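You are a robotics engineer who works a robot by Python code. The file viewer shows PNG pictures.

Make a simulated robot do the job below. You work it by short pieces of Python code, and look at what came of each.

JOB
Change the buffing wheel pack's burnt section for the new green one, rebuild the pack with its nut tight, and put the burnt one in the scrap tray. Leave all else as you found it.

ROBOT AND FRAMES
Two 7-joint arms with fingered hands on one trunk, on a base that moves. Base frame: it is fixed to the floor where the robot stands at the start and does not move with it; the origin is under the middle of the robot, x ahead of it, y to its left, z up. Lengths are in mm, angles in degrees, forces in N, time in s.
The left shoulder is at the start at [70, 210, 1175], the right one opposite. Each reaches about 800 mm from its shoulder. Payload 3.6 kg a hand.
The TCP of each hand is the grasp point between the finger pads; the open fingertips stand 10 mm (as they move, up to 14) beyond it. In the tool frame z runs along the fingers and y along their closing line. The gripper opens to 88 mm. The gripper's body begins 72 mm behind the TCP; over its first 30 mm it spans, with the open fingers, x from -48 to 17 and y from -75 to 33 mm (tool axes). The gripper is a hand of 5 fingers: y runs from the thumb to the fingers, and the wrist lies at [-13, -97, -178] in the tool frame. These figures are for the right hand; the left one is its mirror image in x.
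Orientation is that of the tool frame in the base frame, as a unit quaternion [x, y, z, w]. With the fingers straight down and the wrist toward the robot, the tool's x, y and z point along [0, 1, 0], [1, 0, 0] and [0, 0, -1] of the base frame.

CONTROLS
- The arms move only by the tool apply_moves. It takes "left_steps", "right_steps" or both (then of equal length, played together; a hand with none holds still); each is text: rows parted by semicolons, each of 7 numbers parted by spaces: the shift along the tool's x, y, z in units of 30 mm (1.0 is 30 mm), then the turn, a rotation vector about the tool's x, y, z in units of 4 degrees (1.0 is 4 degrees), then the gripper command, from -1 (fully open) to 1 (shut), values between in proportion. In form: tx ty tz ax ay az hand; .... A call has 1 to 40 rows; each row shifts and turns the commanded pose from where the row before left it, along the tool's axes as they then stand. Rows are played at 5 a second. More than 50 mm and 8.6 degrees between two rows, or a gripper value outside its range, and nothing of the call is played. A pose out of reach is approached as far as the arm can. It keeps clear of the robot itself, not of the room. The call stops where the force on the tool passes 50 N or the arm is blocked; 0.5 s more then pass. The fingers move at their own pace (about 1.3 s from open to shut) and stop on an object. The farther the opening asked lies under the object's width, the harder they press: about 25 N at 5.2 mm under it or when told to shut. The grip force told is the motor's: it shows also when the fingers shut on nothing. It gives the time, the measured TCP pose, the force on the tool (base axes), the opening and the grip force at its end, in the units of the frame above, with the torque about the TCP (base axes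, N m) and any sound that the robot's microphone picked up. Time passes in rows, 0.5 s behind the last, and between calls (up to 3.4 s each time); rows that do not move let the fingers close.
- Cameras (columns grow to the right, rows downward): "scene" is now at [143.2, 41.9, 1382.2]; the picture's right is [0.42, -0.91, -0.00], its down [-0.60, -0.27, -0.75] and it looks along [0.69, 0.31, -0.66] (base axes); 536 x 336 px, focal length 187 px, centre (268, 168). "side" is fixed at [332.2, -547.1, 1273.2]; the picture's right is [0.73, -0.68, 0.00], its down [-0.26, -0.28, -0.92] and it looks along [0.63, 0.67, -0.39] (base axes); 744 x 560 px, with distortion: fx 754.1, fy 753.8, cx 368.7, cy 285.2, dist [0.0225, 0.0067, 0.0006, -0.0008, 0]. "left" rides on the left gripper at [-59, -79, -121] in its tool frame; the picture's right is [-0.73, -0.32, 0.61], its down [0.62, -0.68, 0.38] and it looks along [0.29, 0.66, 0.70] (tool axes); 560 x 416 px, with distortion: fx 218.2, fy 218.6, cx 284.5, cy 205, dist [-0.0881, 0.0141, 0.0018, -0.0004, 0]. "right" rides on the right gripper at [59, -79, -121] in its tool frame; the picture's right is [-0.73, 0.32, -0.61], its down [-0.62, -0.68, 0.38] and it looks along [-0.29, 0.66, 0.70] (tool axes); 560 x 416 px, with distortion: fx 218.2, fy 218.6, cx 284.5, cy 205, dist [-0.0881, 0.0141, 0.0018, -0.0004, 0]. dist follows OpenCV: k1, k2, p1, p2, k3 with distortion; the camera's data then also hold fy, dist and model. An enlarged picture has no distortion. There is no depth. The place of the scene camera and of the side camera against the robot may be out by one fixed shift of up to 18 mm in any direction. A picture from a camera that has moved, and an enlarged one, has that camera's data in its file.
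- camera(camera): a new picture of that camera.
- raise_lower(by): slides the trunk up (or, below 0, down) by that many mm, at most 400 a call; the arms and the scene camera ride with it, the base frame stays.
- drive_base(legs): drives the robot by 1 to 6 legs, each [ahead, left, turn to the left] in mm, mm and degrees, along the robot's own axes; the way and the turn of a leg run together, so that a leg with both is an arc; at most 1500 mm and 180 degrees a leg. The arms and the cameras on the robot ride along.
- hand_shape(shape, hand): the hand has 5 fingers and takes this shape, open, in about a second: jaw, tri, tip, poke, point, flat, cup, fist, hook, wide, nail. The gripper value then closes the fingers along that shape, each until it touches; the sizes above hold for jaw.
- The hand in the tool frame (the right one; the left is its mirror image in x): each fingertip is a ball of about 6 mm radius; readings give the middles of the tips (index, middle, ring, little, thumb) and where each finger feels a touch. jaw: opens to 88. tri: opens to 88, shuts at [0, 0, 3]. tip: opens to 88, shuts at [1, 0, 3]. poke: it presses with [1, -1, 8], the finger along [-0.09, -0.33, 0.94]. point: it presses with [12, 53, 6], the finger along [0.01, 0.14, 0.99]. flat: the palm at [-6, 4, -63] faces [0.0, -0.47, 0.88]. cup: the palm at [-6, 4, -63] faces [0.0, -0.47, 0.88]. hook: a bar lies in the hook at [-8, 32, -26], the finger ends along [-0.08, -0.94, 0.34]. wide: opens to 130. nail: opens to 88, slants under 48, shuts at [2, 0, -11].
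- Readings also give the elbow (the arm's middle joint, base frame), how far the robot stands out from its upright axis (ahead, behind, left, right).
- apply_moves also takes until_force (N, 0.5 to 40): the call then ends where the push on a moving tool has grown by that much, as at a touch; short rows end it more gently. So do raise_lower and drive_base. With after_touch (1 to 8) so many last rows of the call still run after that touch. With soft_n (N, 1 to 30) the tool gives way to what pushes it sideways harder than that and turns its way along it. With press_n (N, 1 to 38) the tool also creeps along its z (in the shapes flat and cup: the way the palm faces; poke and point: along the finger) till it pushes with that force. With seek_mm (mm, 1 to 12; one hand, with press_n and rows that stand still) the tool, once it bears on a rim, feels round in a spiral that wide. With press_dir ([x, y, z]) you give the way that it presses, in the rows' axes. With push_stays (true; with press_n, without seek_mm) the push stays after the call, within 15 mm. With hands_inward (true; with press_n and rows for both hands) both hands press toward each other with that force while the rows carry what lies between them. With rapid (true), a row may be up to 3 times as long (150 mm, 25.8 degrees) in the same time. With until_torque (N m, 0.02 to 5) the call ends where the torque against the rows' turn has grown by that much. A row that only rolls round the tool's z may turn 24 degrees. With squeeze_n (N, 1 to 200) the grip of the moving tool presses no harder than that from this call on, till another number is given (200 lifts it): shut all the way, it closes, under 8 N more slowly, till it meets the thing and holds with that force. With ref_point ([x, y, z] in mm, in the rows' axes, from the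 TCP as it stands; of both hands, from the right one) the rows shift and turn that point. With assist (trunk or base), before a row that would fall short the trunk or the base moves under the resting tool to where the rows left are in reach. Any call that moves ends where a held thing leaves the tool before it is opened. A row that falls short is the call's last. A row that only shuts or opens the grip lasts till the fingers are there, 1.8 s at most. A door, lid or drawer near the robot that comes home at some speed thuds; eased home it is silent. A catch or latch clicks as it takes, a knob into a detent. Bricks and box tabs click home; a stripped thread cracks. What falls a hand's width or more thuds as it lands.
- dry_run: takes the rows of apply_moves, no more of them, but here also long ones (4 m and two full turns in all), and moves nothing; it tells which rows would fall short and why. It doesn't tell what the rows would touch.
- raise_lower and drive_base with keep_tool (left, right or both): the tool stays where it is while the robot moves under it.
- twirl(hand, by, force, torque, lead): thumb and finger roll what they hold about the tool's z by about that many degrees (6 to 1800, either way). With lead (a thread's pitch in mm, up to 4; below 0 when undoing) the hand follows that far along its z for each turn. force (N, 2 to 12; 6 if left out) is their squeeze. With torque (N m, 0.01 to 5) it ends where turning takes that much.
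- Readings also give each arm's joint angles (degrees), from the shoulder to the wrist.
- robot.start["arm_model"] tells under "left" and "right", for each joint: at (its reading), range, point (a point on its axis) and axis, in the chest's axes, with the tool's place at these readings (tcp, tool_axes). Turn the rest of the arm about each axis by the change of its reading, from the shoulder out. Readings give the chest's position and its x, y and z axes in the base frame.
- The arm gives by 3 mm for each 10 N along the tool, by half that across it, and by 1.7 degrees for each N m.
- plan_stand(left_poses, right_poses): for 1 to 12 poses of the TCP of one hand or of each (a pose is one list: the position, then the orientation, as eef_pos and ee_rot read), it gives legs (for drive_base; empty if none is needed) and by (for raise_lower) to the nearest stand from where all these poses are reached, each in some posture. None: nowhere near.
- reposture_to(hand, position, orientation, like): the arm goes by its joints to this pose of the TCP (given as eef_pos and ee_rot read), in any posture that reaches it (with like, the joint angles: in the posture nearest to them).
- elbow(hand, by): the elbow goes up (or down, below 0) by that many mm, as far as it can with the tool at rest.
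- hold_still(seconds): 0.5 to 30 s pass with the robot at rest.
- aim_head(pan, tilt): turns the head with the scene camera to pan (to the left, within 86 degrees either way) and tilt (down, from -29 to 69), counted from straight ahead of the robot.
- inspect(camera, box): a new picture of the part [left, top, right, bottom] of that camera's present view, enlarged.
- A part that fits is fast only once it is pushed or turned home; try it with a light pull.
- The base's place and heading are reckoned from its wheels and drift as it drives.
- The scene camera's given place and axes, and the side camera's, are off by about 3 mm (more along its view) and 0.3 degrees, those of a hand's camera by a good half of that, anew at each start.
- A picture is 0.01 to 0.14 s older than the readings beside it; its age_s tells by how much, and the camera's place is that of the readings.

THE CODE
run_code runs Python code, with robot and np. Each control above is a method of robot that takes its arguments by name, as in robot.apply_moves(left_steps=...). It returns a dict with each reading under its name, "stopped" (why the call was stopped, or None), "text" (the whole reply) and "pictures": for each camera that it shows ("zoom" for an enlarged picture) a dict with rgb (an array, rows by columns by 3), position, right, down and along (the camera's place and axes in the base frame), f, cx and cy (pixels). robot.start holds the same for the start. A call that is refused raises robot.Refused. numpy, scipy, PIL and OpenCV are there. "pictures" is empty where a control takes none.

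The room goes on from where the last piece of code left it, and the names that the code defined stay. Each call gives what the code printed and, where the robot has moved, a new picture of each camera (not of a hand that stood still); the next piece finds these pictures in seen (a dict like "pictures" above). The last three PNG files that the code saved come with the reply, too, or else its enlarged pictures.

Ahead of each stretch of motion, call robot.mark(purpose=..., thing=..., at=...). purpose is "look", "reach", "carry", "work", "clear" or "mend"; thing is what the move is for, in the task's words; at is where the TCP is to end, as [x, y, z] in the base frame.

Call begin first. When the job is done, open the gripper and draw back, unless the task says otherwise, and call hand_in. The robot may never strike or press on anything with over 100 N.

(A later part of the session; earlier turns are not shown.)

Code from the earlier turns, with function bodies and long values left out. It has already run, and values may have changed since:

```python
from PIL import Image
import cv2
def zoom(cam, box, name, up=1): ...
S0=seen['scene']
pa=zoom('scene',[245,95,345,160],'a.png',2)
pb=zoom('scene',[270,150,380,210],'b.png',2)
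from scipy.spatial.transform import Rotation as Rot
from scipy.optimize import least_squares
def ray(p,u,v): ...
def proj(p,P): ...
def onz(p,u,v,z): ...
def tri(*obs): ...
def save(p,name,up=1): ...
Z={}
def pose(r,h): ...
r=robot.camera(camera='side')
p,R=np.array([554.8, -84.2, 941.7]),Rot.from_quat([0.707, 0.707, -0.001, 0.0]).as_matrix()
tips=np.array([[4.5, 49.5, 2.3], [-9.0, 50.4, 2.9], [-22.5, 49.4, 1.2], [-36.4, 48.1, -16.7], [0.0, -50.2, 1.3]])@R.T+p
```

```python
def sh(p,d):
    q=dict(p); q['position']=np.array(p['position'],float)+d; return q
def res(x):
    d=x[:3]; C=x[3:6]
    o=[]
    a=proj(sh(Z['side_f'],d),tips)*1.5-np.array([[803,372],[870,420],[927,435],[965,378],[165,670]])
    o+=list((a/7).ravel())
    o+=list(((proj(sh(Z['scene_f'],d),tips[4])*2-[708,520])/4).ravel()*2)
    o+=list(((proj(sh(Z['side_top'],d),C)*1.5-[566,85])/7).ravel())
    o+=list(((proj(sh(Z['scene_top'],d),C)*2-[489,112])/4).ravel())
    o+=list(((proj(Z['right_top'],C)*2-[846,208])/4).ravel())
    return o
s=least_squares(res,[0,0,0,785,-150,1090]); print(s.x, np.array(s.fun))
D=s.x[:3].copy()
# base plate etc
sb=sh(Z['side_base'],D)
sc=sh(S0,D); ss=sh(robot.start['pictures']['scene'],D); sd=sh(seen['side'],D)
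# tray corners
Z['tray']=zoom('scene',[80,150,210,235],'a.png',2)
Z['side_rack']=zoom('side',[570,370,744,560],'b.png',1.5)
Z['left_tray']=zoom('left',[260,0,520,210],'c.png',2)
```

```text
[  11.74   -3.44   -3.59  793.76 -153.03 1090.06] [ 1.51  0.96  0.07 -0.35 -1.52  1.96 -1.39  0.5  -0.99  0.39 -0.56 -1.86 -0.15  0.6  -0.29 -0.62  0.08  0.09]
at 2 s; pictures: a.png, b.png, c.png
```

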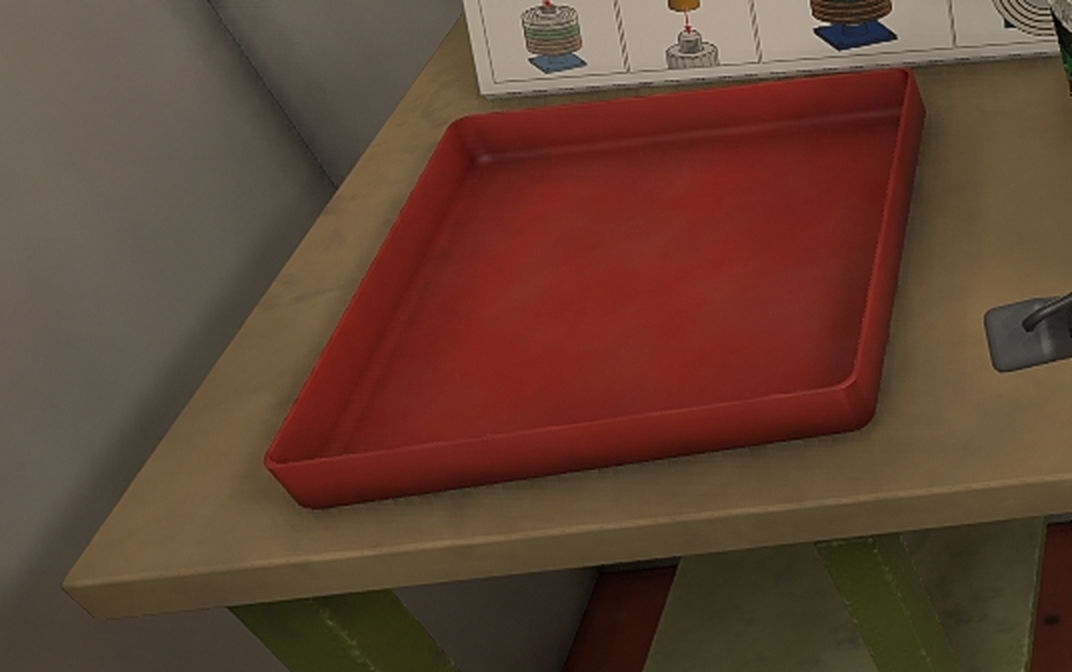

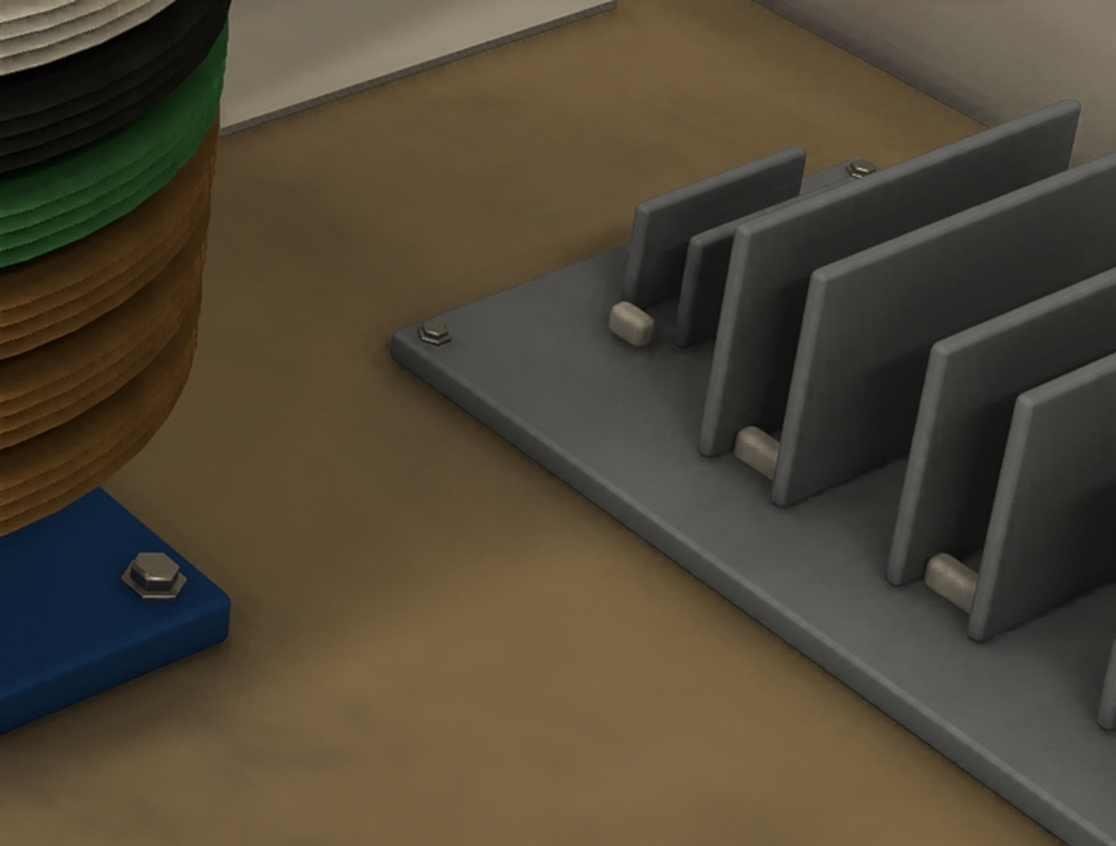

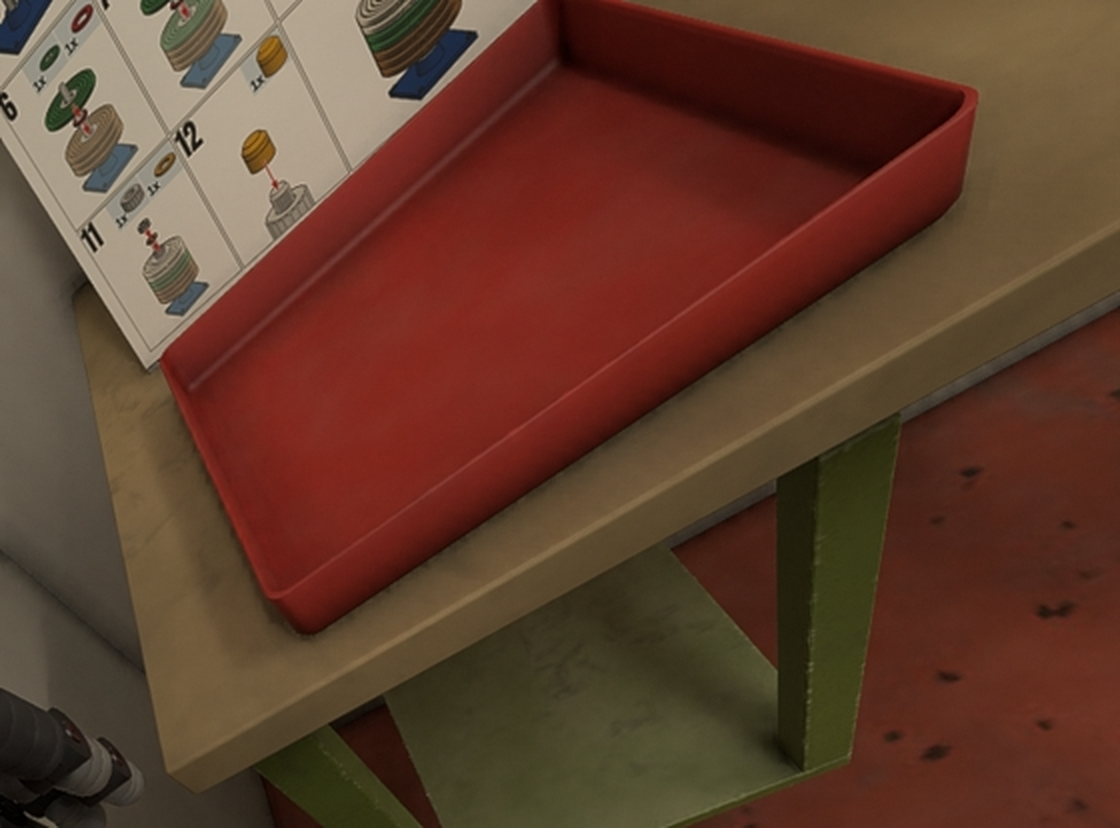

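```python
tr=sh(Z['tray'],D); lt=Z['left_tray']; sr=sh(Z['side_rack'],D)
c,e=tri((tr,62/2,586/2),(lt,170/2,772/2)); print('table corner',c,e)
print('tray FL',tri((tr,265/2,461/2),(lt,270/2,598/2)))
print('tray FR',tri((tr,852/2,386/2),(lt,975/2,92/2)))
print('tray BL',tri((tr,452/2,120/2),(lt,162/2,356/2)))
zt=c[2]
print('edge', onz(tr,1071/2,472/2,zt), onz(sh(pb,D),0,574/2,zt), onz(sh(pb,D),1040/2,452/2,zt), onz(sh(Z['scene_f'],D),0,585/2,zt))
print('back corner', onz(sh(pa,D),978/2,328/2,zt))
print('base plate', [onz(sb,u/1.5,v/1.5,zt+10) for u,v in [(70,447),(374,822),(919,595)]])
print('rack corner', onz(sr,392/1.5,335/1.5,zt+6))
PB=sh(pb,D); PA=sh(pa,D)
print('stand corners',[onz(PB,u/2,v/2,zt+6) for u,v in [(143,492),(912,413)]])
print('pads',[onz(PB,u/2,v/2,zt+20) for u,v in [(231,382),(414,364),(593,347),(770,330)]])
print('rack stops',[onz(PA,u/2,v/2,zt+12) for u,v in [(234,522),(328,516),(420,510),(511,503),(602,496),(689,489),(770,470)]])
print('rack stops side',[onz(sr,u/1.5,v/1.5,zt+12) for u,v in [(632,320),(760,445),(955,575)]])
```

```text
table corner [742.91 416.87 806.33] [0.0, 0.0]
tray FL (array([755.98, 328.46, 835.81]), [0.7, 0.7])
tray FR (array([708.89,  79.21, 833.87]), [1.5, 1.5])
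tray BL (array([996.48, 280.53, 837.85]), [1.7, 1.7])
edge [639.68  -8.88 806.33] [ 582.69 -219.03  806.33] [ 479.05 -655.01  806.33] [659.87  88.48 806.33]
back corner [1006.53 -867.61  806.33]
base plate [array([731.78, -62.72, 816.33]), array([ 693.54, -214.48,  816.33]), array([ 846.33, -252.05,  816.33])]
rack corner [ 957.29 -220.79  812.33]
stand corners [array([ 595.74, -287.92,  812.33]), array([ 513.4 , -615.08,  812.33])]
pads [array([ 626.87, -343.67,  826.33]), array([ 607.27, -422.26,  826.33]), array([ 587.35, -500.58,  826.33]), array([ 567.34, -579.75,  826.33])]
rack stops [array([ 956.74, -347.75,  818.33]), array([ 943.7 , -396.11,  818.33]), array([ 930.94, -443.91,  818.33]), array([ 919.13, -492.11,  818.33]), array([ 907.2 , -540.82,  818.33]), array([ 895.94, -588.04,  818.33]), array([ 896.22, -639.61,  818.33])]
rack stops side [array([ 995.04, -259.72,  818.33]), array([ 971.94, -302.76,  818.33]), array([ 959.83, -351.43,  818.33])]
at 2 s; pictures: none, as the robot has not moved
```

```python
C=np.array([793.8,-153.0])
def front_z(p,u,v,rad,C=C):
    o,d=ray(p,u,v)
    a=d[:2]@d[:2]; b=2*d[:2]@(o[:2]-C); c=(o[:2]-C)@(o[:2]-C)-rad**2
    t=(-b-np.sqrt(b*b-4*a*c))/(2*a); return (o+t*d)[2]
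def sil(p,u,v,C=C):
    o,d=ray(p,u,v); n=np.array([-d[1],d[0]]); n/=np.linalg.norm(n); return float((o[:2]-C)@n)
st=sh(Z['side_top'],D)
for n,(l,r_,y) in dict(cap=(443,678,190),nut=(363,750,330),wash=(365,737,470),slv=(364,731,590),fl=(194,899,620)).items():
    print(n, sil(st,l/1.5,y/1.5), sil(st,r_/1.5,y/1.5))
print('sec',sil(sb,78/1.5,30/1.5),sil(sb,928/1.5,10/1.5), sil(sb,87/1.5,340/1.5),sil(sb,896/1.5,340/1.5))
for n,(u,v,rad) in dict(capshoulder=(560,160,16),capline=(560,192,16),capbot=(558,296,16),nuttop=(556,355,25),nutedge=(556,367,27),nutbot=(552,488,27),washtop=(550,502,26),washbot=(550,538,26),slvbot=(548,671,26),fltop=(545,748,50),flbot=(545,814,50)).items():
    print(n, round(front_z(st,u/1.5,v/1.5,rad),1))
for v in [49,97,135,181,221,264,304,346,385,425,463,502,542,578]:
    print(v, round(front_z(sb,510/1.5,v/1.5,100),1))
```

```text
cap 16.196253813383727 -15.917442092962862
nut 26.803274497182112 -26.713543781401697
wash 26.128451237059203 -25.975484174682432
slv 25.923042001063358 -26.04843323248653
fl 50.14400383644336 -49.72055751094881
sec 99.81640655281869 -99.48414557838227 99.70686687238381 -100.0353164846064
capshoulder 1085.0
capline 1080.6
capbot 1065.9
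nuttop 1060.7
nutedge 1059.7
nutbot 1042.4
washtop 1039.9
washbot 1034.7
slvbot 1014.9
fltop 1014.4
flbot 1004.7
49 1002.3
97 991.4
135 982.7
181 971.9
221 962.4
264 952.1
304 942.4
346 932.0
385 922.3
425 912.2
463 902.4
502 892.3
542 881.7
578 872.1
at 2 s; pictures: none, as the robot has not moved
```

```python
AM=robot.start['arm_model']
def fk(h,q,full=False):
    m=AM[h]; R=np.eye(3); t=np.zeros(3); pts=[]; axs=[]
    for i in range(7):
        a=np.array(m['axis'][i],float); a/=np.linalg.norm(a); p=np.array(m['point'][i],float)
        pts.append(R@p+t); axs.append(R@a)
        Ri=Rot.from_rotvec(a*np.radians(q[i]-m['at'][i])).as_matrix()
        t=t+R@(p-Ri@p); R=R@Ri
    P=R@np.array(m['tcp'])+t; T=R@np.array(m['tool_axes']).T
    return (P,T,np.array(pts),np.array(axs)) if full else (P,T)
def ik(h,P,T,q0,w=0.02):
    lo,hi=np.array(AM[h]['range']).T
    q0=np.clip(np.array(q0,float),lo+1.1,hi-1.1)
    def f(q):
        p,t=fk(h,q)
        return np.r_[p-P, Rot.from_matrix(t@T.T).as_rotvec()*300, w*(q-q0)]
    s=least_squares(f,q0,bounds=(lo+1,hi-1),max_nfev=60)
    return s.x, np.linalg.norm(s.fun[:3]), np.degrees(np.linalg.norm(s.fun[3:6])/300)
print(fk('right',AM['right']['at'])); 
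TH=np.radians(-13.8)
U=np.array([np.cos(TH),np.sin(TH),0]); V=np.array([-np.sin(TH),np.cos(TH),0]); W=np.array([0,0,1.])
def T2B(u,v,z): return np.r_[C,0]+u*U+v*V+z*W
def B2T(P): 
    P=np.array(P)-np.r_[C,0]; return np.array([P@U,P@V,P[2]])
# shelf upright: foot on the floor
print('upright foot',onz(ss,246,297,0), 'shelf corner', )
S1=ss; LS=robot.start['pictures']['left']
print('orange beam end', tri((S1,221,211),(LS,478,328)))
print('table legs', B2T(onz(sc,173,289,0)), B2T(onz(sc,338,263,0)))
print('green centre?', [B2T(onz(PA,584/2,297/2,z)) for z in (905,912,920)])
print(B2T([0,0,0]))
```

```text
(array([ 549.6,  -84.8, -228.8]), array([[ 0.,  1.,  0.],
       [ 1., -0.,  0.],
       [ 0.,  0., -1.]]))
upright foot [415.31 309.48   0.  ] shelf corner
orange beam end (array([468.1 , 344.52, 820.22]), [22.4, 22.4])
table legs [-144.38  507.17    0.  ] [-138.55 -621.54    0.  ]
green centre? [array([ 262.98, -346.36,  905.  ]), array([ 249.61, -341.87,  912.  ]), array([ 234.32, -336.73,  920.  ])]
[-807.38  -40.76    0.  ]
at 2 s; pictures: none, as the robot has not moved
```

```python
from PIL import ImageDraw
def overlay(p,lines,name,up=2,pts=None):
    im=Image.fromarray(p['rgb']).resize((int(p['rgb'].shape[1]*up),int(p['rgb'].shape[0]*up)),Image.LANCZOS); d=ImageDraw.Draw(im)
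    for L in lines:
        L=np.array(L,float); ok=((L-np.array(p['position']))@np.array(p['along']))>20
        q=(proj(p,L[ok])+0.0)*up
        if len(q)>1: d.line([tuple(x) for x in q],fill=(0,255,255),width=1)
    if pts is not None:
        for x,y in proj(p,pts)*up: d.ellipse([x-3,y-3,x+3,y+3],outline=(255,0,255))
    im.save(name)
vl=[[415,309,z] for z in np.linspace(0,1500,31)]
q=robot.start['left_joint angles']; P_,T_,pts,_=fk('left',q,True); ch=np.array([3.3,1.3,1174.])
overlay(S1,[vl,np.r_[pts,[P_]]+ch],'a.png',2.5)
overlay(sc,[vl,np.r_[pts,[P_]]+ch],'b.png',2.5)
overlay(LS,[vl],'c.png',2)
```

```text
at 2 s; pictures: a.png, b.png, c.png
```

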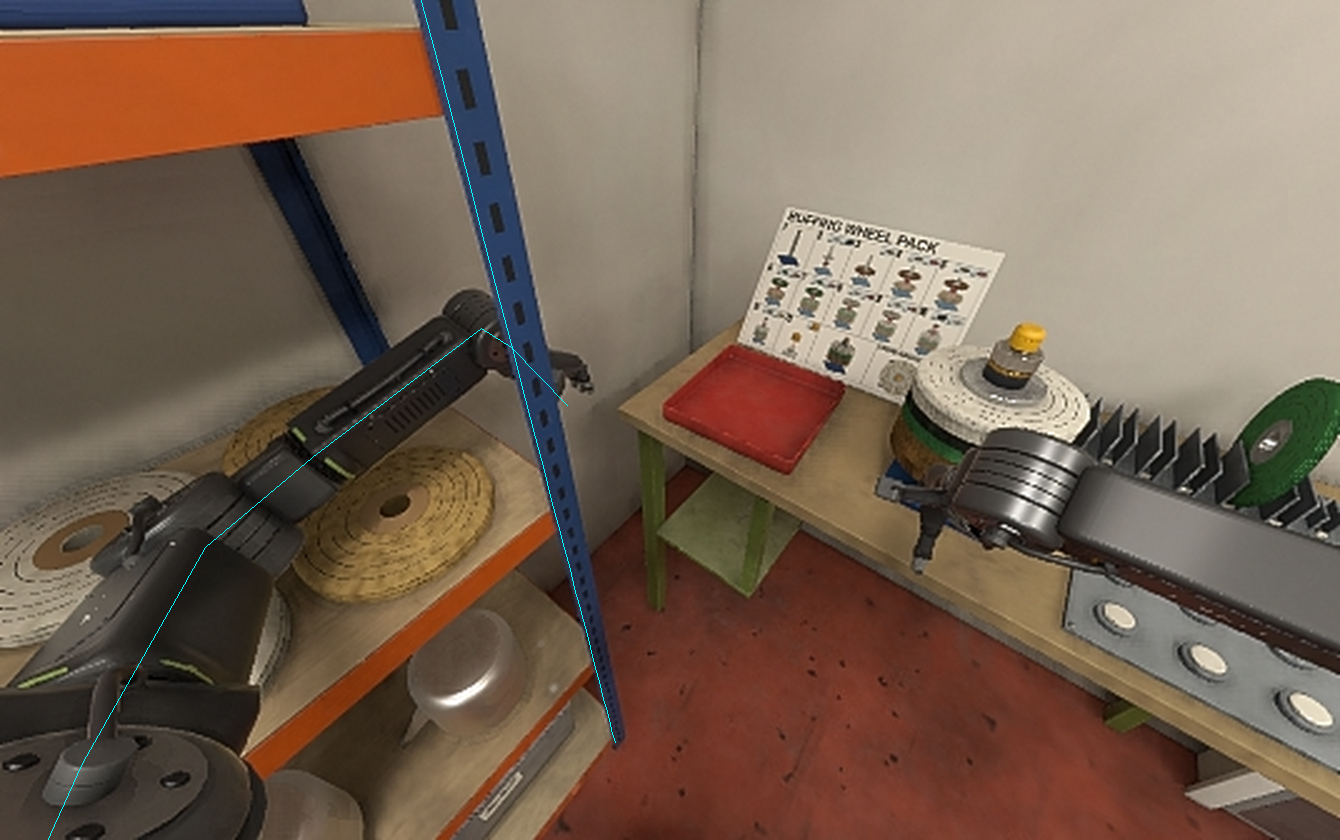

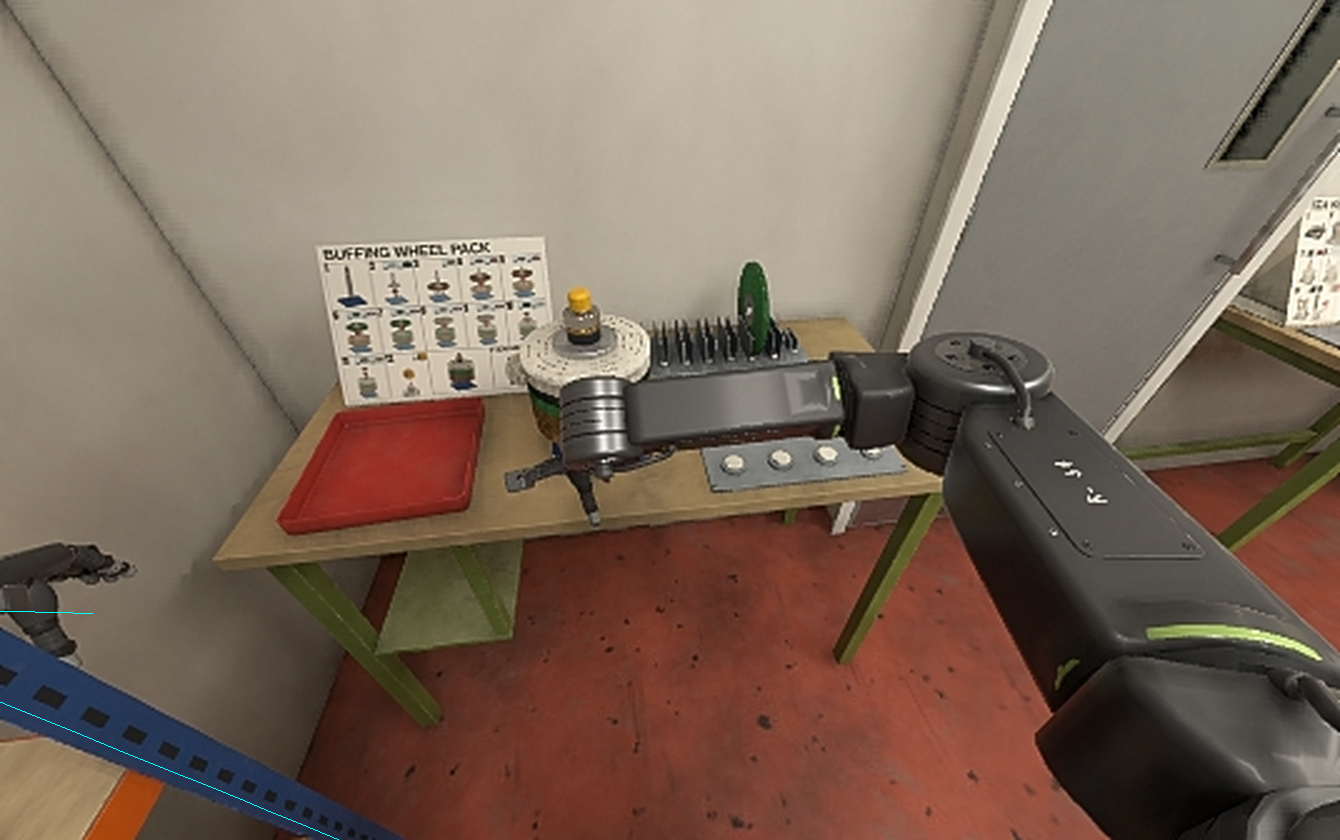

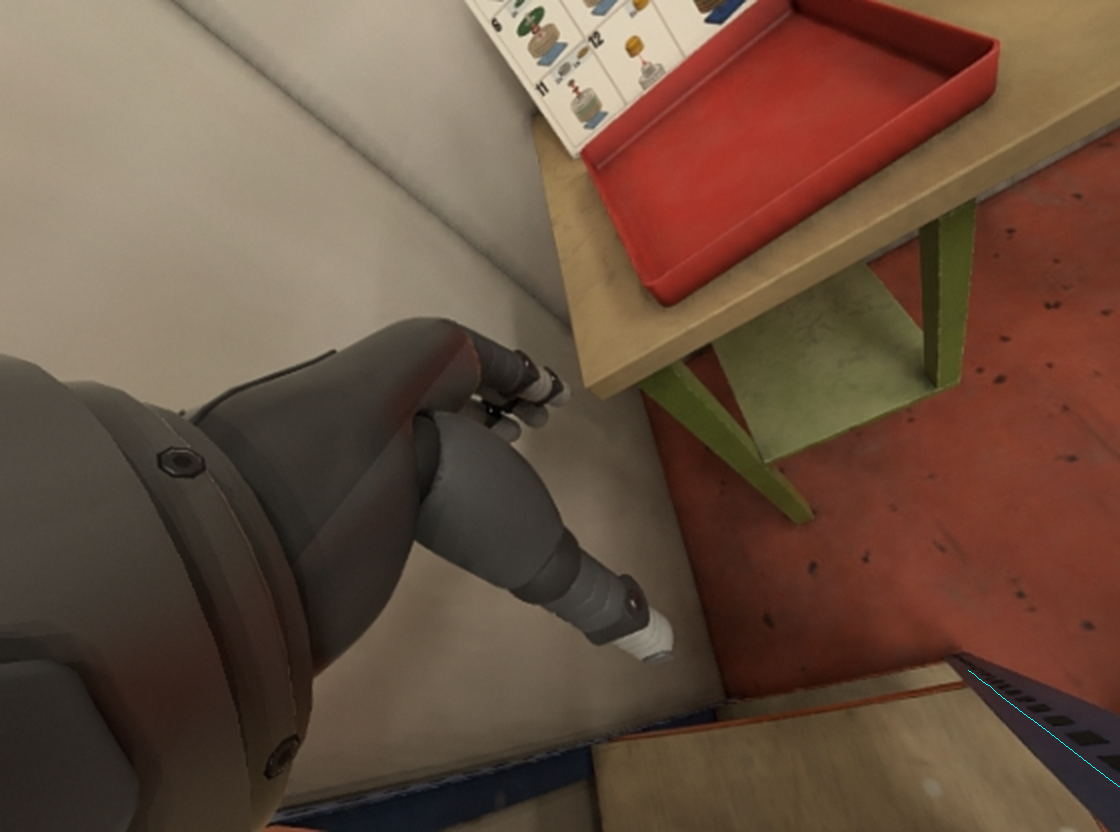

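```python
def onplane(p,u,v,n,P0):
    o,d=ray(p,u,v); return o+d*((np.array(P0)-o)@n)/(d@n)
F0=np.array([415,309,0.]); print(B2T(F0))
for nm,(u,v) in dict(board_r=(552,512),board_l=(245,755),upbeam_r=(442,116),upbeam_l=(0,177),upbeamtop=(420,30),upr_R=(480,0),upr_L=(415,0),low_r=(590,665),low_l=(437,838)).items():
    print(nm, B2T(onplane(S1,u/2.5,v/2.5,V,F0)))
zb=onplane(S1,552/2.5,512/2.5,V,F0)[2]
print('board back corner', B2T(onz(LS,592/2,745/2,zb)), 'front', B2T(onz(LS,1060/2,760/2,zb)))
print('wheel', B2T(onz(S1,398/2.5,505/2.5,zb+40)), B2T(onz(S1,85/2.5,540/2.5,zb+80)))
print('wall', B2T(onz(LS,722/2,697/2,0)),B2T(onz(LS,650/2,420/2,0)))
for x in np.r_[pts,[P_]]+ch: print(B2T(x))
```

```text
[-478.07  358.31    0.  ]
board_r [-481.85  358.31  931.4 ]
board_l [-792.03  358.31  941.  ]
upbeam_r [-484.59  358.31 1330.15]
upbeam_l [-671.69  358.31 1331.02]
upbeamtop [-483.74  358.31 1371.29]
upr_R [-440.15  358.31 1384.43]
upr_L [-481.92  358.31 1383.94]
low_r [-487.41  358.31  496.62]
low_l [-785.37  358.31  502.46]
board back corner [-416.13  496.35  931.4 ] front [-429.97  390.42  931.4 ]
wheel [-596.86  469.33  971.4 ] [-804.06  614.46 1011.4 ]
wall [-441.42  810.51    0.  ] [273.63 794.39   0.  ]
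[-773.61  114.37 1174.5 ]
[-789.81  180.31 1174.5 ]
[-779.96  263.81 1136.97]
[-728.72  458.25 1056.44]
[-634.29  479.16 1069.92]
[-443.79  467.62 1122.93]
[-411.4   475.59 1079.18]
[-345.72  478.9   945.65]
at 2 s; pictures: none, as the robot has not moved
```

```python
# orientations in the bench frame (u,v,z)
def Rz(a): return Rot.from_euler('z',a,degrees=True).as_matrix()
def Rx(a): return Rot.from_euler('x',a,degrees=True).as_matrix()
def Ry(a): return Rot.from_euler('y',a,degrees=True).as_matrix()
DOWN=np.array([[0,1,0],[1,0,0],[0,0,-1.]]).T
def down(yaw): return Rz(yaw)@DOWN
def rimR(az_in,pitch):
    # tool z points horizontally along azimuth az_in, pitched down; fingers (y) below
    d=np.array([np.cos(np.radians(az_in)),np.sin(np.radians(az_in)),0]); a=np.radians(pitch)
    z=d*np.cos(a)-W*np.sin(a); y=-d*np.sin(a)-W*np.cos(a)
    return np.c_[np.cross(y,z),y,z]
RT=np.c_[U,V,W]
def ikT(h,P,T,stand,q0,w=0.02):
    u0,v0,hd,zc=stand; Rb=Rz(hd)
    Pc=Rb.T@(np.array(P,float)-[u0,v0,zc])-[3.3,0,0]
    q,e1,e2=ik(h,Pc,Rb.T@T,q0,w)
    pts=fk(h,q,True)[2]; pts=(pts+[3.3,0,0])@Rb.T+[u0,v0,zc]
    return q,e1,e2,pts
def interp(P0,T0,P1,T1,n):
    rv=Rot.from_matrix(T1@T0.T).as_rotvec()
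    return [(np.array(P0)+(np.array(P1)-np.array(P0))*s, Rot.from_rotvec(rv*s).as_matrix()@T0) for s in np.linspace(0,1,n+1)[1:]]
def simpath(h,wps,stand,q0,n=6,verbose=True):
    u0,v0,hd,zc=stand
    P,T=fk(h,q0); P=Rz(hd)@(P+[3.3,0,0])+[u0,v0,zc]; T=Rz(hd)@T; q=np.array(q0,float)
    for nm,P1,T1 in wps:
        worst=0
        for p,t in interp(P,T,P1,T1,n):
            q,e1,e2,pts=ikT(h,p,t,stand,q); worst=max(worst,e1,e2)
        P,T=np.array(P1,float),T1
        if verbose: print(f'{h} {nm:10s} err {worst:5.1f}/{e1:4.1f} q',np.round(q),'elb',np.round(pts[3]),'wr',np.round(pts[5]))
    return q
qR=robot.start['right_joint angles']; qL=robot.start['left_joint angles']
for stand in [(-520,-150,0,1290)]:
    simpath('right',[('cap',[0,0,1075],down(0)),('cap30',[0,0,1075],down(30)),('cap-30',[0,0,1075],down(-30)),('pad',[-117,-225,840],down(0)),('up',[-50,-150,1050],down(-60)),('rim',[0,-95,968],rimR(90,25)),('rimup',[0,-95,1100],rimR(90,25)),('park',[-117,-480,850],rimR(90,25)),('gr',[190,-345,975],down(-90)),('gr45',[190,-345,975],Ry(-45)@down(-90))],stand,qR)
    simpath('left',[('a',[-100,250,1075],down(0)),('up',[-50,200,1050],down(80)),('rim',[0,95,968],rimR(-90,25)),('rimup',[0,95,1100],rimR(-90,25)),('park',[-117,-290,850],rimR(-90,25)),('rimup',[0,95,1100],rimR(-90,25)),('tray',[-115,337,840],rimR(0,40))],stand,qL)
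```

```text
right cap        err   0.0/ 0.0 q [  92.   -7.  -99.   79. -124.   80.  -88.] elb [-149. -297. 1297.] wr [ -97.  -13. 1253.]
right cap30      err   0.0/ 0.0 q [  92.    2.  -99.   85. -120.   61. -116.] elb [-143. -341. 1296.] wr [ -78.  -59. 1253.]
right cap-30     err   1.2/ 1.2 q [ 106.  -22. -120.   64.  -94.   80.  -64.] elb [-183. -223. 1355.] wr [ -90.   35. 1253.]
right pad        err   0.0/ 0.0 q [  86.   12. -146.  112. -160.   66.  -40.] elb [-149. -409. 1246.] wr [-214. -238. 1018.]
right up         err   0.0/ 0.0 q [ 116.   -8. -130.   94.  -81.   80.  -29.] elb [-173. -295. 1407.] wr [-109.  -72. 1228.]
right rim        err   0.0/ 0.0 q [  87.   19. -116.   83.  -71.   39.  -38.] elb [-153. -437. 1261.] wr [ -13. -215. 1131.]
right rimup      err   0.0/ 0.0 q [ 101.   23. -110.   91.  -64.   50.  -33.] elb [-161. -457. 1336.] wr [ -13. -215. 1263.]
right park       err   0.0/ 0.0 q [  68.   68. -116.   83.  -52.   42. -103.] elb [-326. -636. 1227.] wr [-130. -600. 1013.]
right gr         err  35.9/35.9 q [  82.   -7. -145.   11.  -74.   80.  -68.] elb [-154. -309. 1224.] wr [ 128. -259. 1161.]
right gr45       err  35.7/35.7 q [  70.  -12. -146.    3. -101.   58.  -27.] elb [-179. -283. 1167.] wr [  96. -231. 1080.]
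left a          err   0.0/ 0.0 q [ 19. 106. -37. 125.  66. -37.  44.] elb [-450.  359. 1363.] wr [-197.  263. 1253.]
left up         err   8.1/ 8.1 q [ 122.   48. -146.  111.   74.  -80.  140.] elb [-253.  275. 1388.] wr [ -74.  111. 1225.]
left rim        err   0.0/ 0.0 q [  89.   55. -120.   81.  127.  -52.   97.] elb [-255.  297. 1274.] wr [ -13.  215. 1131.]
left rimup      err   0.0/ 0.0 q [ 106.   61. -118.   90.  126.  -66.  107.] elb [-281.  314. 1326.] wr [ -13.  215. 1263.]
left park       err   0.0/ 0.0 q [  62.   11. -107.   84.   67.  -39.  171.] elb [-184.   89. 1139.] wr [-130. -170. 1013.]
left rimup      err   0.0/ 0.0 q [ 86.  63. -90.  90. 114. -75. 112.] elb [-286.  319. 1281.] wr [ -13.  215. 1263.]
left tray       err  21.1/21.1 q [  88.   73. -146.   83.  113.  -19.  171.] elb [-346.  348. 1262.] wr [-184.  362. 1019.]
at 2 s; pictures: none, as the robot has not moved
```

```python
def boxdist(P,lo,hi):
    return np.linalg.norm(np.maximum(0,np.maximum(np.array(lo)-P,P-np.array(hi))),axis=-1)
SHELF={'upright':([-487,353,0],[-436,402,2000]),'board':([-1400,358,880],[-440,760,945]),'wheels':([-1400,372,940],[-480,760,1005]),'beam':([-1400,358,1330],[-440,760,1375])}
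def bodypts(h,q,stand):
    u0,v0,hd,zc=stand; P,T,pts,_=fk(h,q,True); f=lambda x:(np.array(x)+[3.3,0,0])@Rz(hd).T+[u0,v0,zc]
    sx=1 if h=='right' else -1
    out=[]
    for a,b,r_ in [(pts[1],pts[3],55),(pts[3],pts[5],48),(pts[5],P+T@[-13*sx,-25,-85],45)]:
        for s in np.linspace(0,1,7): out.append(np.r_[f(a+(b-a)*s),r_])
    for x,r_ in [([59*sx,-79,-121],22),([0,-50,1],9),([5*sx,49,2],9),([-36*sx,48,-16],9),([-10*sx,25,-50],30)]:
        out.append(np.r_[f(P+T@x),r_])
    return np.array(out)
def clear(h,q,stand):
    B=bodypts(h,q,stand)
    return {k:int((boxdist(B[:,:3],*b)-B[:,3]).min()) for k,b in SHELF.items()}
stand0=(-807.4,-40.8,13.8,1304)
P,T=fk('left',qL); P=Rz(13.8)@(P+[3.3,0,0])+[-807.4,-40.8,1304]; T=Rz(13.8)@T; print(P, clear('left',qL,stand0))
q=np.array(qL,float)
wps=[([-470,490,1060],Rz(0)@Ry(10)@down(14)),([-590,450,1055],Ry(20)@down(14)),([-590,250,1075],Ry(10)@down(0))]
for P1,T1 in wps:
    for p,t in interp(P,T,P1,T1,4):
        q,e1,e2,pts=ikT('left',p,t,stand0,q); print(p,round(e1,1),np.round(q),np.round(pts[3]),np.round(pts[5]),clear('left',q,stand0))
    P,T=np.array(P1),T1
```

```text
[-345.43  477.6  1075.65] {'upright': 5, 'board': 128, 'wheels': 101, 'beam': 29}
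[-376.57  480.7  1071.74] 0.0 [ 33.  64. -25.  98.  58. -70.  19.] [-754.  466. 1197.] [-467.  469. 1253.] {'upright': -19, 'board': 119, 'wheels': 78, 'beam': 28}
[-407.72  483.8  1067.83] 0.0 [ 28.  70. -24. 102.  61. -69.  20.] [-779.  473. 1214.] [-489.  473. 1253.] {'upright': -16, 'board': 116, 'wheels': 61, 'beam': 22}
[-438.86  486.9  1063.91] 0.0 [ 23.  76. -23. 105.  66. -67.  22.] [-804.  480. 1239.] [-512.  476. 1253.] {'upright': -13, 'board': 112, 'wheels': 55, 'beam': 10}
[-470.  490. 1060.] 0.0 [ 18.  85. -24. 108.  71. -61.  24.] [-826.  484. 1277.] [-535.  479. 1252.] {'upright': 4, 'board': 97, 'wheels': 53, 'beam': -11}
[-500.    480.   1058.75] 0.0 [ 16.  94. -29. 114.  74. -56.  27.] [-841.  482. 1320.] [-556.  469. 1253.] {'upright': 25, 'board': 92, 'wheels': 40, 'beam': -44}
[-530.   470.  1057.5] 0.0 [ 16. 101. -34. 119.  76. -51.  30.] [-852.  476. 1355.] [-578.  459. 1254.] {'upright': 43, 'board': 88, 'wheels': 28, 'beam': -55}
[-560.    460.   1056.25] 0.0 [ 17. 108. -39. 124.  77. -48.  32.] [-862.  468. 1383.] [-599.  449. 1255.] {'upright': 52, 'board': 85, 'wheels': 25, 'beam': -55}
[-590.  450. 1055.] 0.0 [ 18. 113. -44. 128.  78. -45.  34.] [-870.  458. 1407.] [-620.  439. 1255.] {'upright': 61, 'board': 82, 'wheels': 22, 'beam': -55}
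[-590.  400. 1060.] 0.0 [ 20. 113. -44. 137.  71. -45.  42.] [-874.  457. 1407.] [-629.  394. 1259.] {'upright': 37, 'board': 89, 'wheels': 29, 'beam': -55}
[-590.  350. 1065.] 9.5 [ 19. 110. -41. 143.  68. -47.  47.] [-868.  462. 1397.] [-630.  360. 1261.] {'upright': 30, 'board': 94, 'wheels': 36, 'beam': -55}
[-590.  300. 1070.] 35.5 [ 14. 102. -30. 143.  70. -53.  45.] [-850.  476. 1360.] [-610.  340. 1261.] {'upright': 13, 'board': 101, 'wheels': 51, 'beam': -55}
[-590.  250. 1075.] 58.4 [ 21.  83. -30. 143.  68. -71.  43.] [-821.  483. 1267.] [-586.  309. 1261.] {'upright': 28, 'board': 117, 'wheels': 72, 'beam': -4}
at 2 s; pictures: none, as the robot has not moved
```

```python
robot.mark(purpose='look', thing='shelf round the left arm and the floor behind', at=[574,394,943])
r=robot.aim_head(pan=85, tilt=38)
p=robot.camera(camera='scene')['pictures']['scene']; S2=sh(p,D)
save(p,'a.png',2.5)
```

```text
at 4 s; pictures: scene, side, a.png
```

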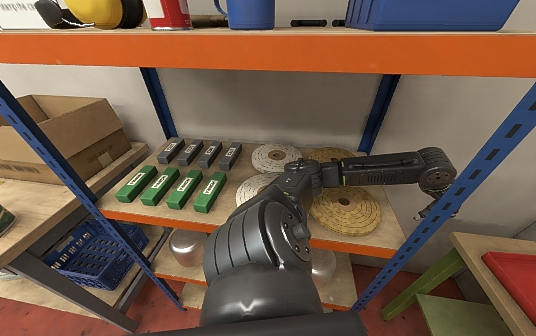

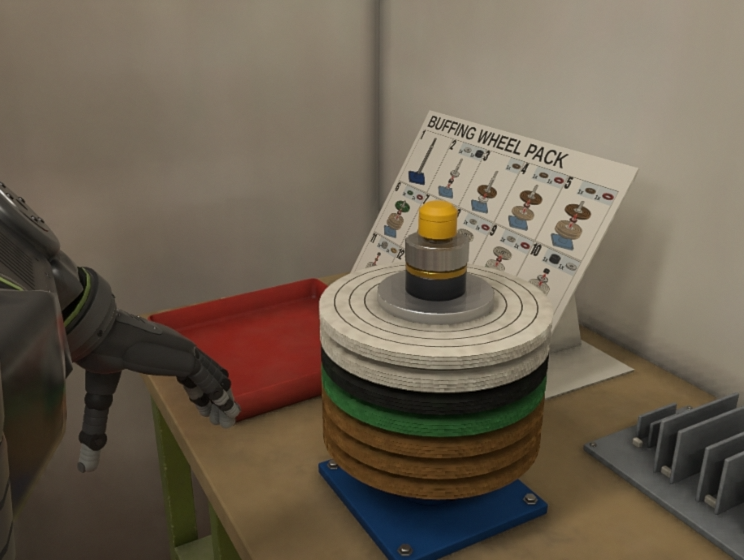

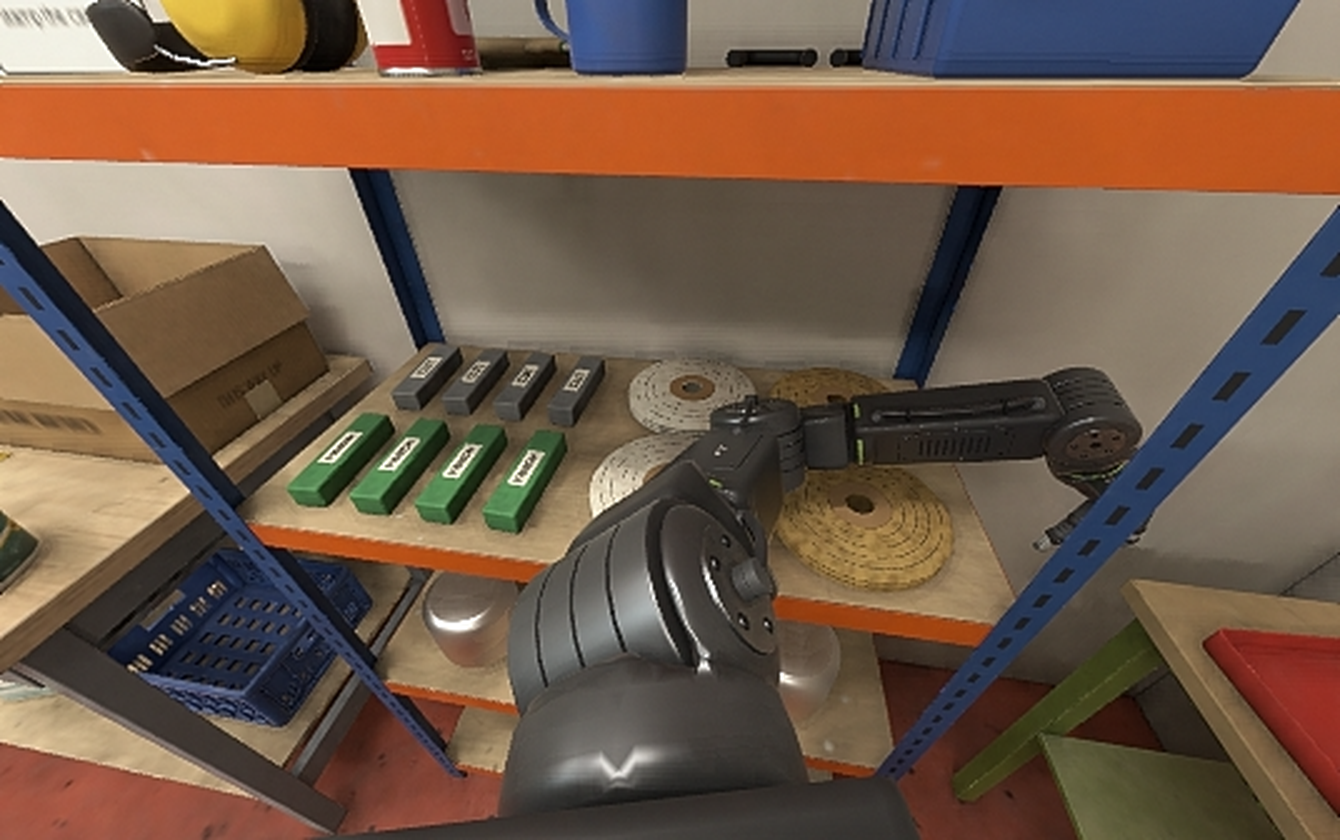

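```python
print('rear upright foot',B2T(onz(S2,460/2.5,778/2.5,0)),'front foot',B2T(onz(S2,885/2.5,782/2.5,0)))
print('rear bench leg',B2T(onz(S2,335/2.5,832/2.5,0)))
X,e=tri((S2,858/2.5,503/2.5),(S1,398/2.5,505/2.5)); print('yellow wheel',B2T(X),e)
X,e=tri((S2,985/2.5,628/2.5),(S1,552/2.5,512/2.5)); print('beam end',B2T(X),e)
for u,v in [(250,525),(985,628),(1330,192),(0,158)]: print(B2T(onplane(S2,u/2.5,v/2.5,V,F0)))
print('rear bench corner',[B2T(onz(S2,0,668/2.5,z)) for z in (800,900)])
```

```text
rear upright foot [-1321.33   346.59     0.  ] front foot [-301.99  494.55    0.  ]
rear bench leg [-1551.12   210.08     0.  ]
yellow wheel [-595.52  477.77  963.46] [0.0, 0.0]
beam end [-480.36  360.86  926.15] [1.1, 1.1]
[-1320.69   358.31   934.78]
[-482.48  358.31  928.32]
[-485.12  358.31 1331.71]
[-1263.3    358.31  1329.94]
rear bench corner [array([-1603.46,   205.67,   800.  ]), array([-1458.71,   182.81,   900.  ])]
at 4 s; pictures: none, as the robot has not moved
```

```python
CUR={}
def upd(r):
    for k,v in r.items():
        if k not in('pictures','text'): CUR[k]=v
    return r
upd(r)
def now(h): return np.array(CUR[h+'_eef_pos'],float), Rot.from_quat(CUR[h+'_ee_rot']).as_matrix()
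def nowT(h):
    P,T=now(h); return B2T(P), RT.T@T
def brief(r,hs=('left','right')):
    print('t',r['time_s'],'stopped:',r['stopped'])
    for h in hs:
        P,T=nowT(h)
        print(h,'T',np.round(P,1),'z',T[:,2],'y',T[:,1],'F',RT.T@np.array(r[h+'_wrist_force']),'M',RT.T@np.array(r[h+'_torque']),'w',r[h+'_grip_width'],'gf',r[h+'_grip_force'])
        print('   q',r[h+'_joint angles'],'elb',np.round(B2T(r[h+'_elbow'])))
    known=('time_s','left_','right_','trunk','robot x','stands','chest','head')
    for l in r['text'].split('\n'):
        if not l.startswith(known) or 'touch' in l: print('  >',l)
def rows_from(P,T,seq):
    out=[]
    for P1,T1,g in seq:
        d=T.T@(np.array(P1)-P)/30; w=np.degrees(Rot.from_matrix(T.T@T1).as_rotvec())/4
        out.append(' '.join('%.4f'%x for x in [*d,*w,g])); P,T=np.array(P1,float),T1
    return '; '.join(out)
def gw(w): return float(np.clip(1-2*w/88,-1,1))
def drive_sim(st,legs,n=8):
    u,v,hd,zc=st; out=[]
    for a,l,t in legs:
        for i in range(n):
            R_=Rz(hd+t/n/2); d=R_@[a/n,l/n,0]; u+=d[0]; v+=d[1]; hd+=t/n; out.append((u,v,hd,zc))
    return out
P,T=fk('left',qL); P=Rz(13.8)@(P+[3.3,0,0])+[-807.4,-40.8,1304]; T=Rz(13.8)@T
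q1,e1,e2,pts=ikT('left',P+[-25,42,0],T,stand0,qL); print(q1,pts[3],clear('left',q1,stand0))
legs=[[-225,54,0],[-50,-205,0],[330,-60,-13.8],[230,45,0]]
for s_ in drive_sim(stand0,legs,5): print(np.round(s_),clear('left',q1,s_))
```

```text
[ 34.05  63.93 -23.7   90.43  61.06 -65.97  11.54] [-753.28  466.44 1199.64] {'upright': 19, 'board': 122, 'wheels': 83, 'beam': 29}
[-854.  -41.   14. 1304.] {'upright': 18, 'board': 120, 'wheels': 61, 'beam': 29}
[-900.  -41.   14. 1304.] {'upright': 34, 'board': 120, 'wheels': 60, 'beam': 29}
[-946.  -42.   14. 1304.] {'upright': 72, 'board': 119, 'wheels': 60, 'beam': 29}
[-993.  -42.   14. 1304.] {'upright': 110, 'board': 119, 'wheels': 59, 'beam': 29}
[-1039.   -42.    14.  1304.] {'upright': 130, 'board': 119, 'wheels': 59, 'beam': 29}
[-1039.   -84.    14.  1304.] {'upright': 95, 'board': 119, 'wheels': 59, 'beam': 29}
[-1039.  -126.    14.  1304.] {'upright': 67, 'board': 119, 'wheels': 59, 'beam': 29}
[-1039.  -169.    14.  1304.] {'upright': 56, 'board': 119, 'wheels': 59, 'beam': 29}
[-1039.  -211.    14.  1304.] {'upright': 56, 'board': 119, 'wheels': 61, 'beam': 31}
[-1038.  -253.    14.  1304.] {'upright': 67, 'board': 127, 'wheels': 79, 'beam': 50}
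[-971. -251.   11. 1304.] {'upright': 11, 'board': 135, 'wheels': 87, 'beam': 60}
[-904. -251.    8. 1304.] {'upright': 34, 'board': 154, 'wheels': 125, 'beam': 74}
[-837. -255.    6. 1304.] {'upright': 65, 'board': 183, 'wheels': 180, 'beam': 94}
[-771. -263.    3. 1304.] {'upright': 86, 'board': 232, 'wheels': 188, 'beam': 123}
[-704. -273.    0. 1304.] {'upright': 97, 'board': 241, 'wheels': 200, 'beam': 144}
[-658. -264.    0. 1304.] {'upright': 82, 'board': 236, 'wheels': 194, 'beam': 137}
[-612. -255.    0. 1304.] {'upright': 73, 'board': 232, 'wheels': 192, 'beam': 131}
[-566. -246.    0. 1304.] {'upright': 71, 'board': 232, 'wheels': 199, 'beam': 131}
[-520. -237.    0. 1304.] {'upright': 86, 'board': 239, 'wheels': 213, 'beam': 142}
[-474. -228.    0. 1304.] {'upright': 113, 'board': 254, 'wheels': 235, 'beam': 163}
at 4 s; pictures: none, as the robot has not moved
```

```python
robot.mark(purpose='clear', thing='left arm out of the shelf bay', at=[560,440,1073])
r=upd(robot.raise_lower(by=130)); brief(r)
PL,TL=now('left'); PR,TR=now('right')
n=8
def ease(n): 
    s=np.linspace(0,1,n+1)[1:]; return s*s*(3-2*s)
def seg(P0,T0,P1,T1,n,g0=-1,g1=None,smooth=True):
    g1=g0 if g1 is None else g1
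    rv=Rot.from_matrix(T1@T0.T).as_rotvec(); S=ease(n) if smooth else np.linspace(0,1,n+1)[1:]
    return [(np.array(P0)+(np.array(P1)-np.array(P0))*s, Rot.from_rotvec(rv*s).as_matrix()@T0, g0+(g1-g0)*s) for s in S]
n=10
Ls=seg(PL,TL,PL+[-25,42,0]@RT.T,TL,n)
Rs=seg(PR,TR,np.array([470,150,1160.]),down(25),n)
ls=rows_from(PL,TL,Ls); rs=rows_from(PR,TR,Rs)
print(robot.dry_run(left_steps=ls,right_steps=rs)['text'])
r=upd(robot.apply_moves(left_steps=ls,right_steps=rs)); brief(r)
stand=(-807.4,-40.8,13.8,CUR['chest position'][2]); print(stand, clear('left',CUR['left_joint angles'],stand))
```

```text
t 5.9 stopped: None
left T [-344.   479.9 1070.9] z [-0. -0. -1.] y [ 0.97  0.24 -0.  ] F [-0.19 -0.05  0.4 ] M [ 0.   -0.01  0.02] w 87.7 gf 0.1
   q [38.0, 58.7, -26.9, 93.4, 55.0, -70.1, 17.7] elb [-729.  459. 1183.]
right T [-248.5   11.  1071.6] z [-0. -0. -1.] y [ 0.97  0.24 -0.  ] F [-0.27  0.24 -0.1 ] M [-0.01 -0.01  0.  ] w 87.6 gf 0.1
   q [85.7, 34.9, -94.1, 106.2, -131.5, 74.9, -101.7] elb [-395. -310. 1283.]
every row is in reach
left fingertips at the last pose, as now bent (base frame): [[608.0, 436.0, 1071.0], [609.0, 450.0, 1070.0], [609.0, 464.0, 1073.0], [607.0, 477.0, 1089.0], [509.0, 441.0, 1072.0]]
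right fingertips at the last pose, as now bent (base frame): [[511.0, 174.0, 1160.0], [518.0, 162.0, 1159.0], [524.0, 149.0, 1162.0], [528.0, 137.0, 1178.0], [424.0, 128.0, 1161.0]]
t 9.3 stopped: None
left T [-370.9  520.3 1072.2] z [-0. -0. -1.] y [ 0.97  0.24 -0.  ] F [ 1.12  0.07 -0.6 ] M [0.   0.02 0.02] w 87.7 gf 0.2
   q [33.9, 64.1, -23.9, 91.0, 61.0, -66.1, 12.1] elb [-754.  468. 1196.]
right T [-388.2  215.9 1162.7] z [ 0. -0. -1.] y [ 0.78  0.63 -0.  ] F [ 0.17  0.56 -0.9 ] M [-0.02  0.04  0.04] w 87.7 gf 0.0
   q [106.0, 2.3, -99.3, 97.3, -111.7, 68.3, -102.0] elb [-405. -140. 1384.]
  > left joints allow a turn about the tool's z of: [60.0, -40.0]
  > right joints allow a turn about the tool's z of: [50.0, -40.0]
(-807.4, -40.8, 13.8, 1305.4) {'upright': 16, 'board': 122, 'wheels': 83, 'beam': 28}
at 9 s; pictures: scene, right, left, side
```

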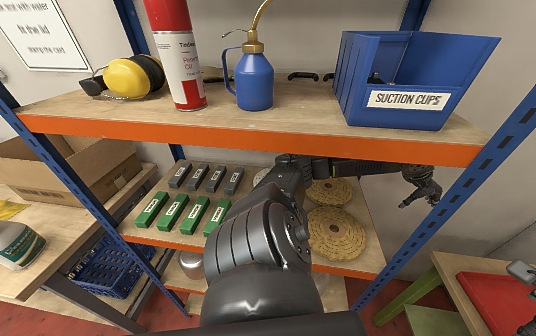

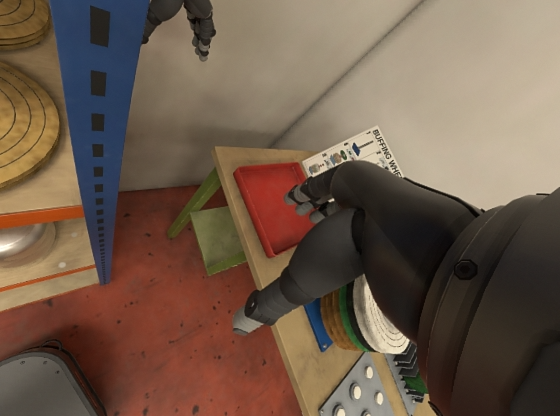

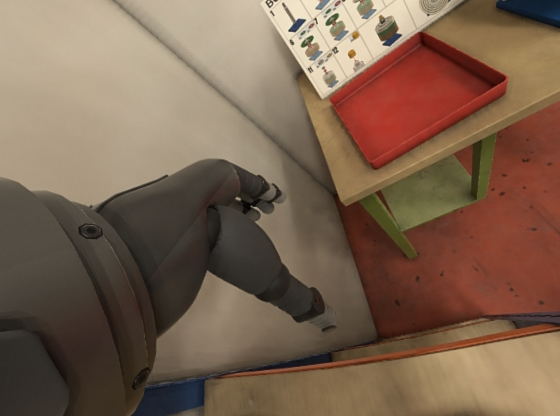

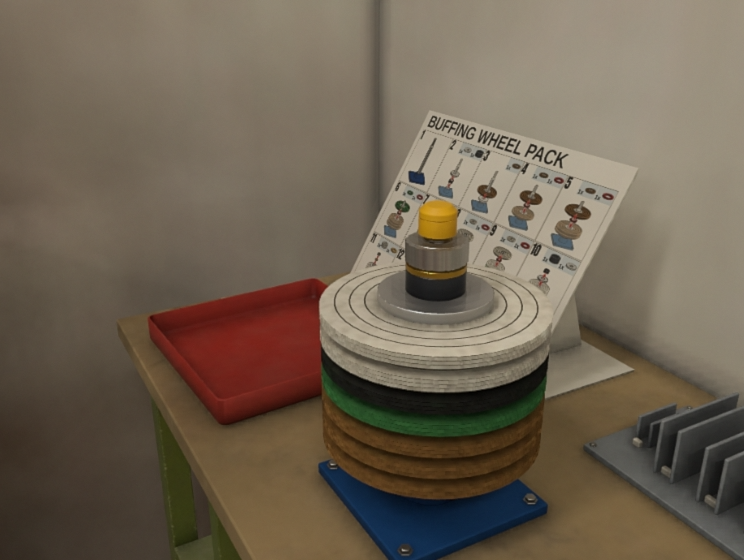

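```python
robot.mark(purpose='clear', thing='left arm out of the shelf bay', at=[290,290,1072])
r=upd(robot.drive_base(legs=[[-222,56,0],[-48,-195,0]], until_force=15)); brief(r)
print(r['robot x, y, heading'])
def standnow():
    x,y,hd=CUR['robot x, y, heading']; p=B2T([x,y,0]); return (p[0],p[1],hd+13.8,CUR['chest position'][2])
print(standnow(), clear('left',CUR['left_joint angles'],standnow()))
```

```text
t 18.5 stopped: None
left T [-596.5  323.5 1072.5] z [-0. -0. -1.] y [ 0.97  0.24 -0.  ] F [-0.29  0.34 -0.1 ] M [0.01 0.01 0.03] w 87.7 gf 0.1
   q [33.9, 64.1, -23.8, 91.0, 61.0, -66.1, 12.1] elb [-981.  274. 1199.]
right T [-615.7   19.4 1162.1] z [-0. -0. -1.] y [ 0.78  0.63 -0.  ] F [-0.41 -0.41 -0.2 ] M [-0.02 -0.   -0.03] w 87.7 gf 0.0
   q [106.0, 2.3, -99.3, 97.3, -111.7, 68.4, -102.0] elb [-631. -341. 1389.]
[-263.6, -134.3, -0.1]
(np.float64(-1031.3379632331687), np.float64(-234.06506700928128), 13.700000000000001, 1305.7) {'upright': 53, 'board': 124, 'wheels': 73, 'beam': 40}
at 18 s; pictures: scene, right, left, side
```

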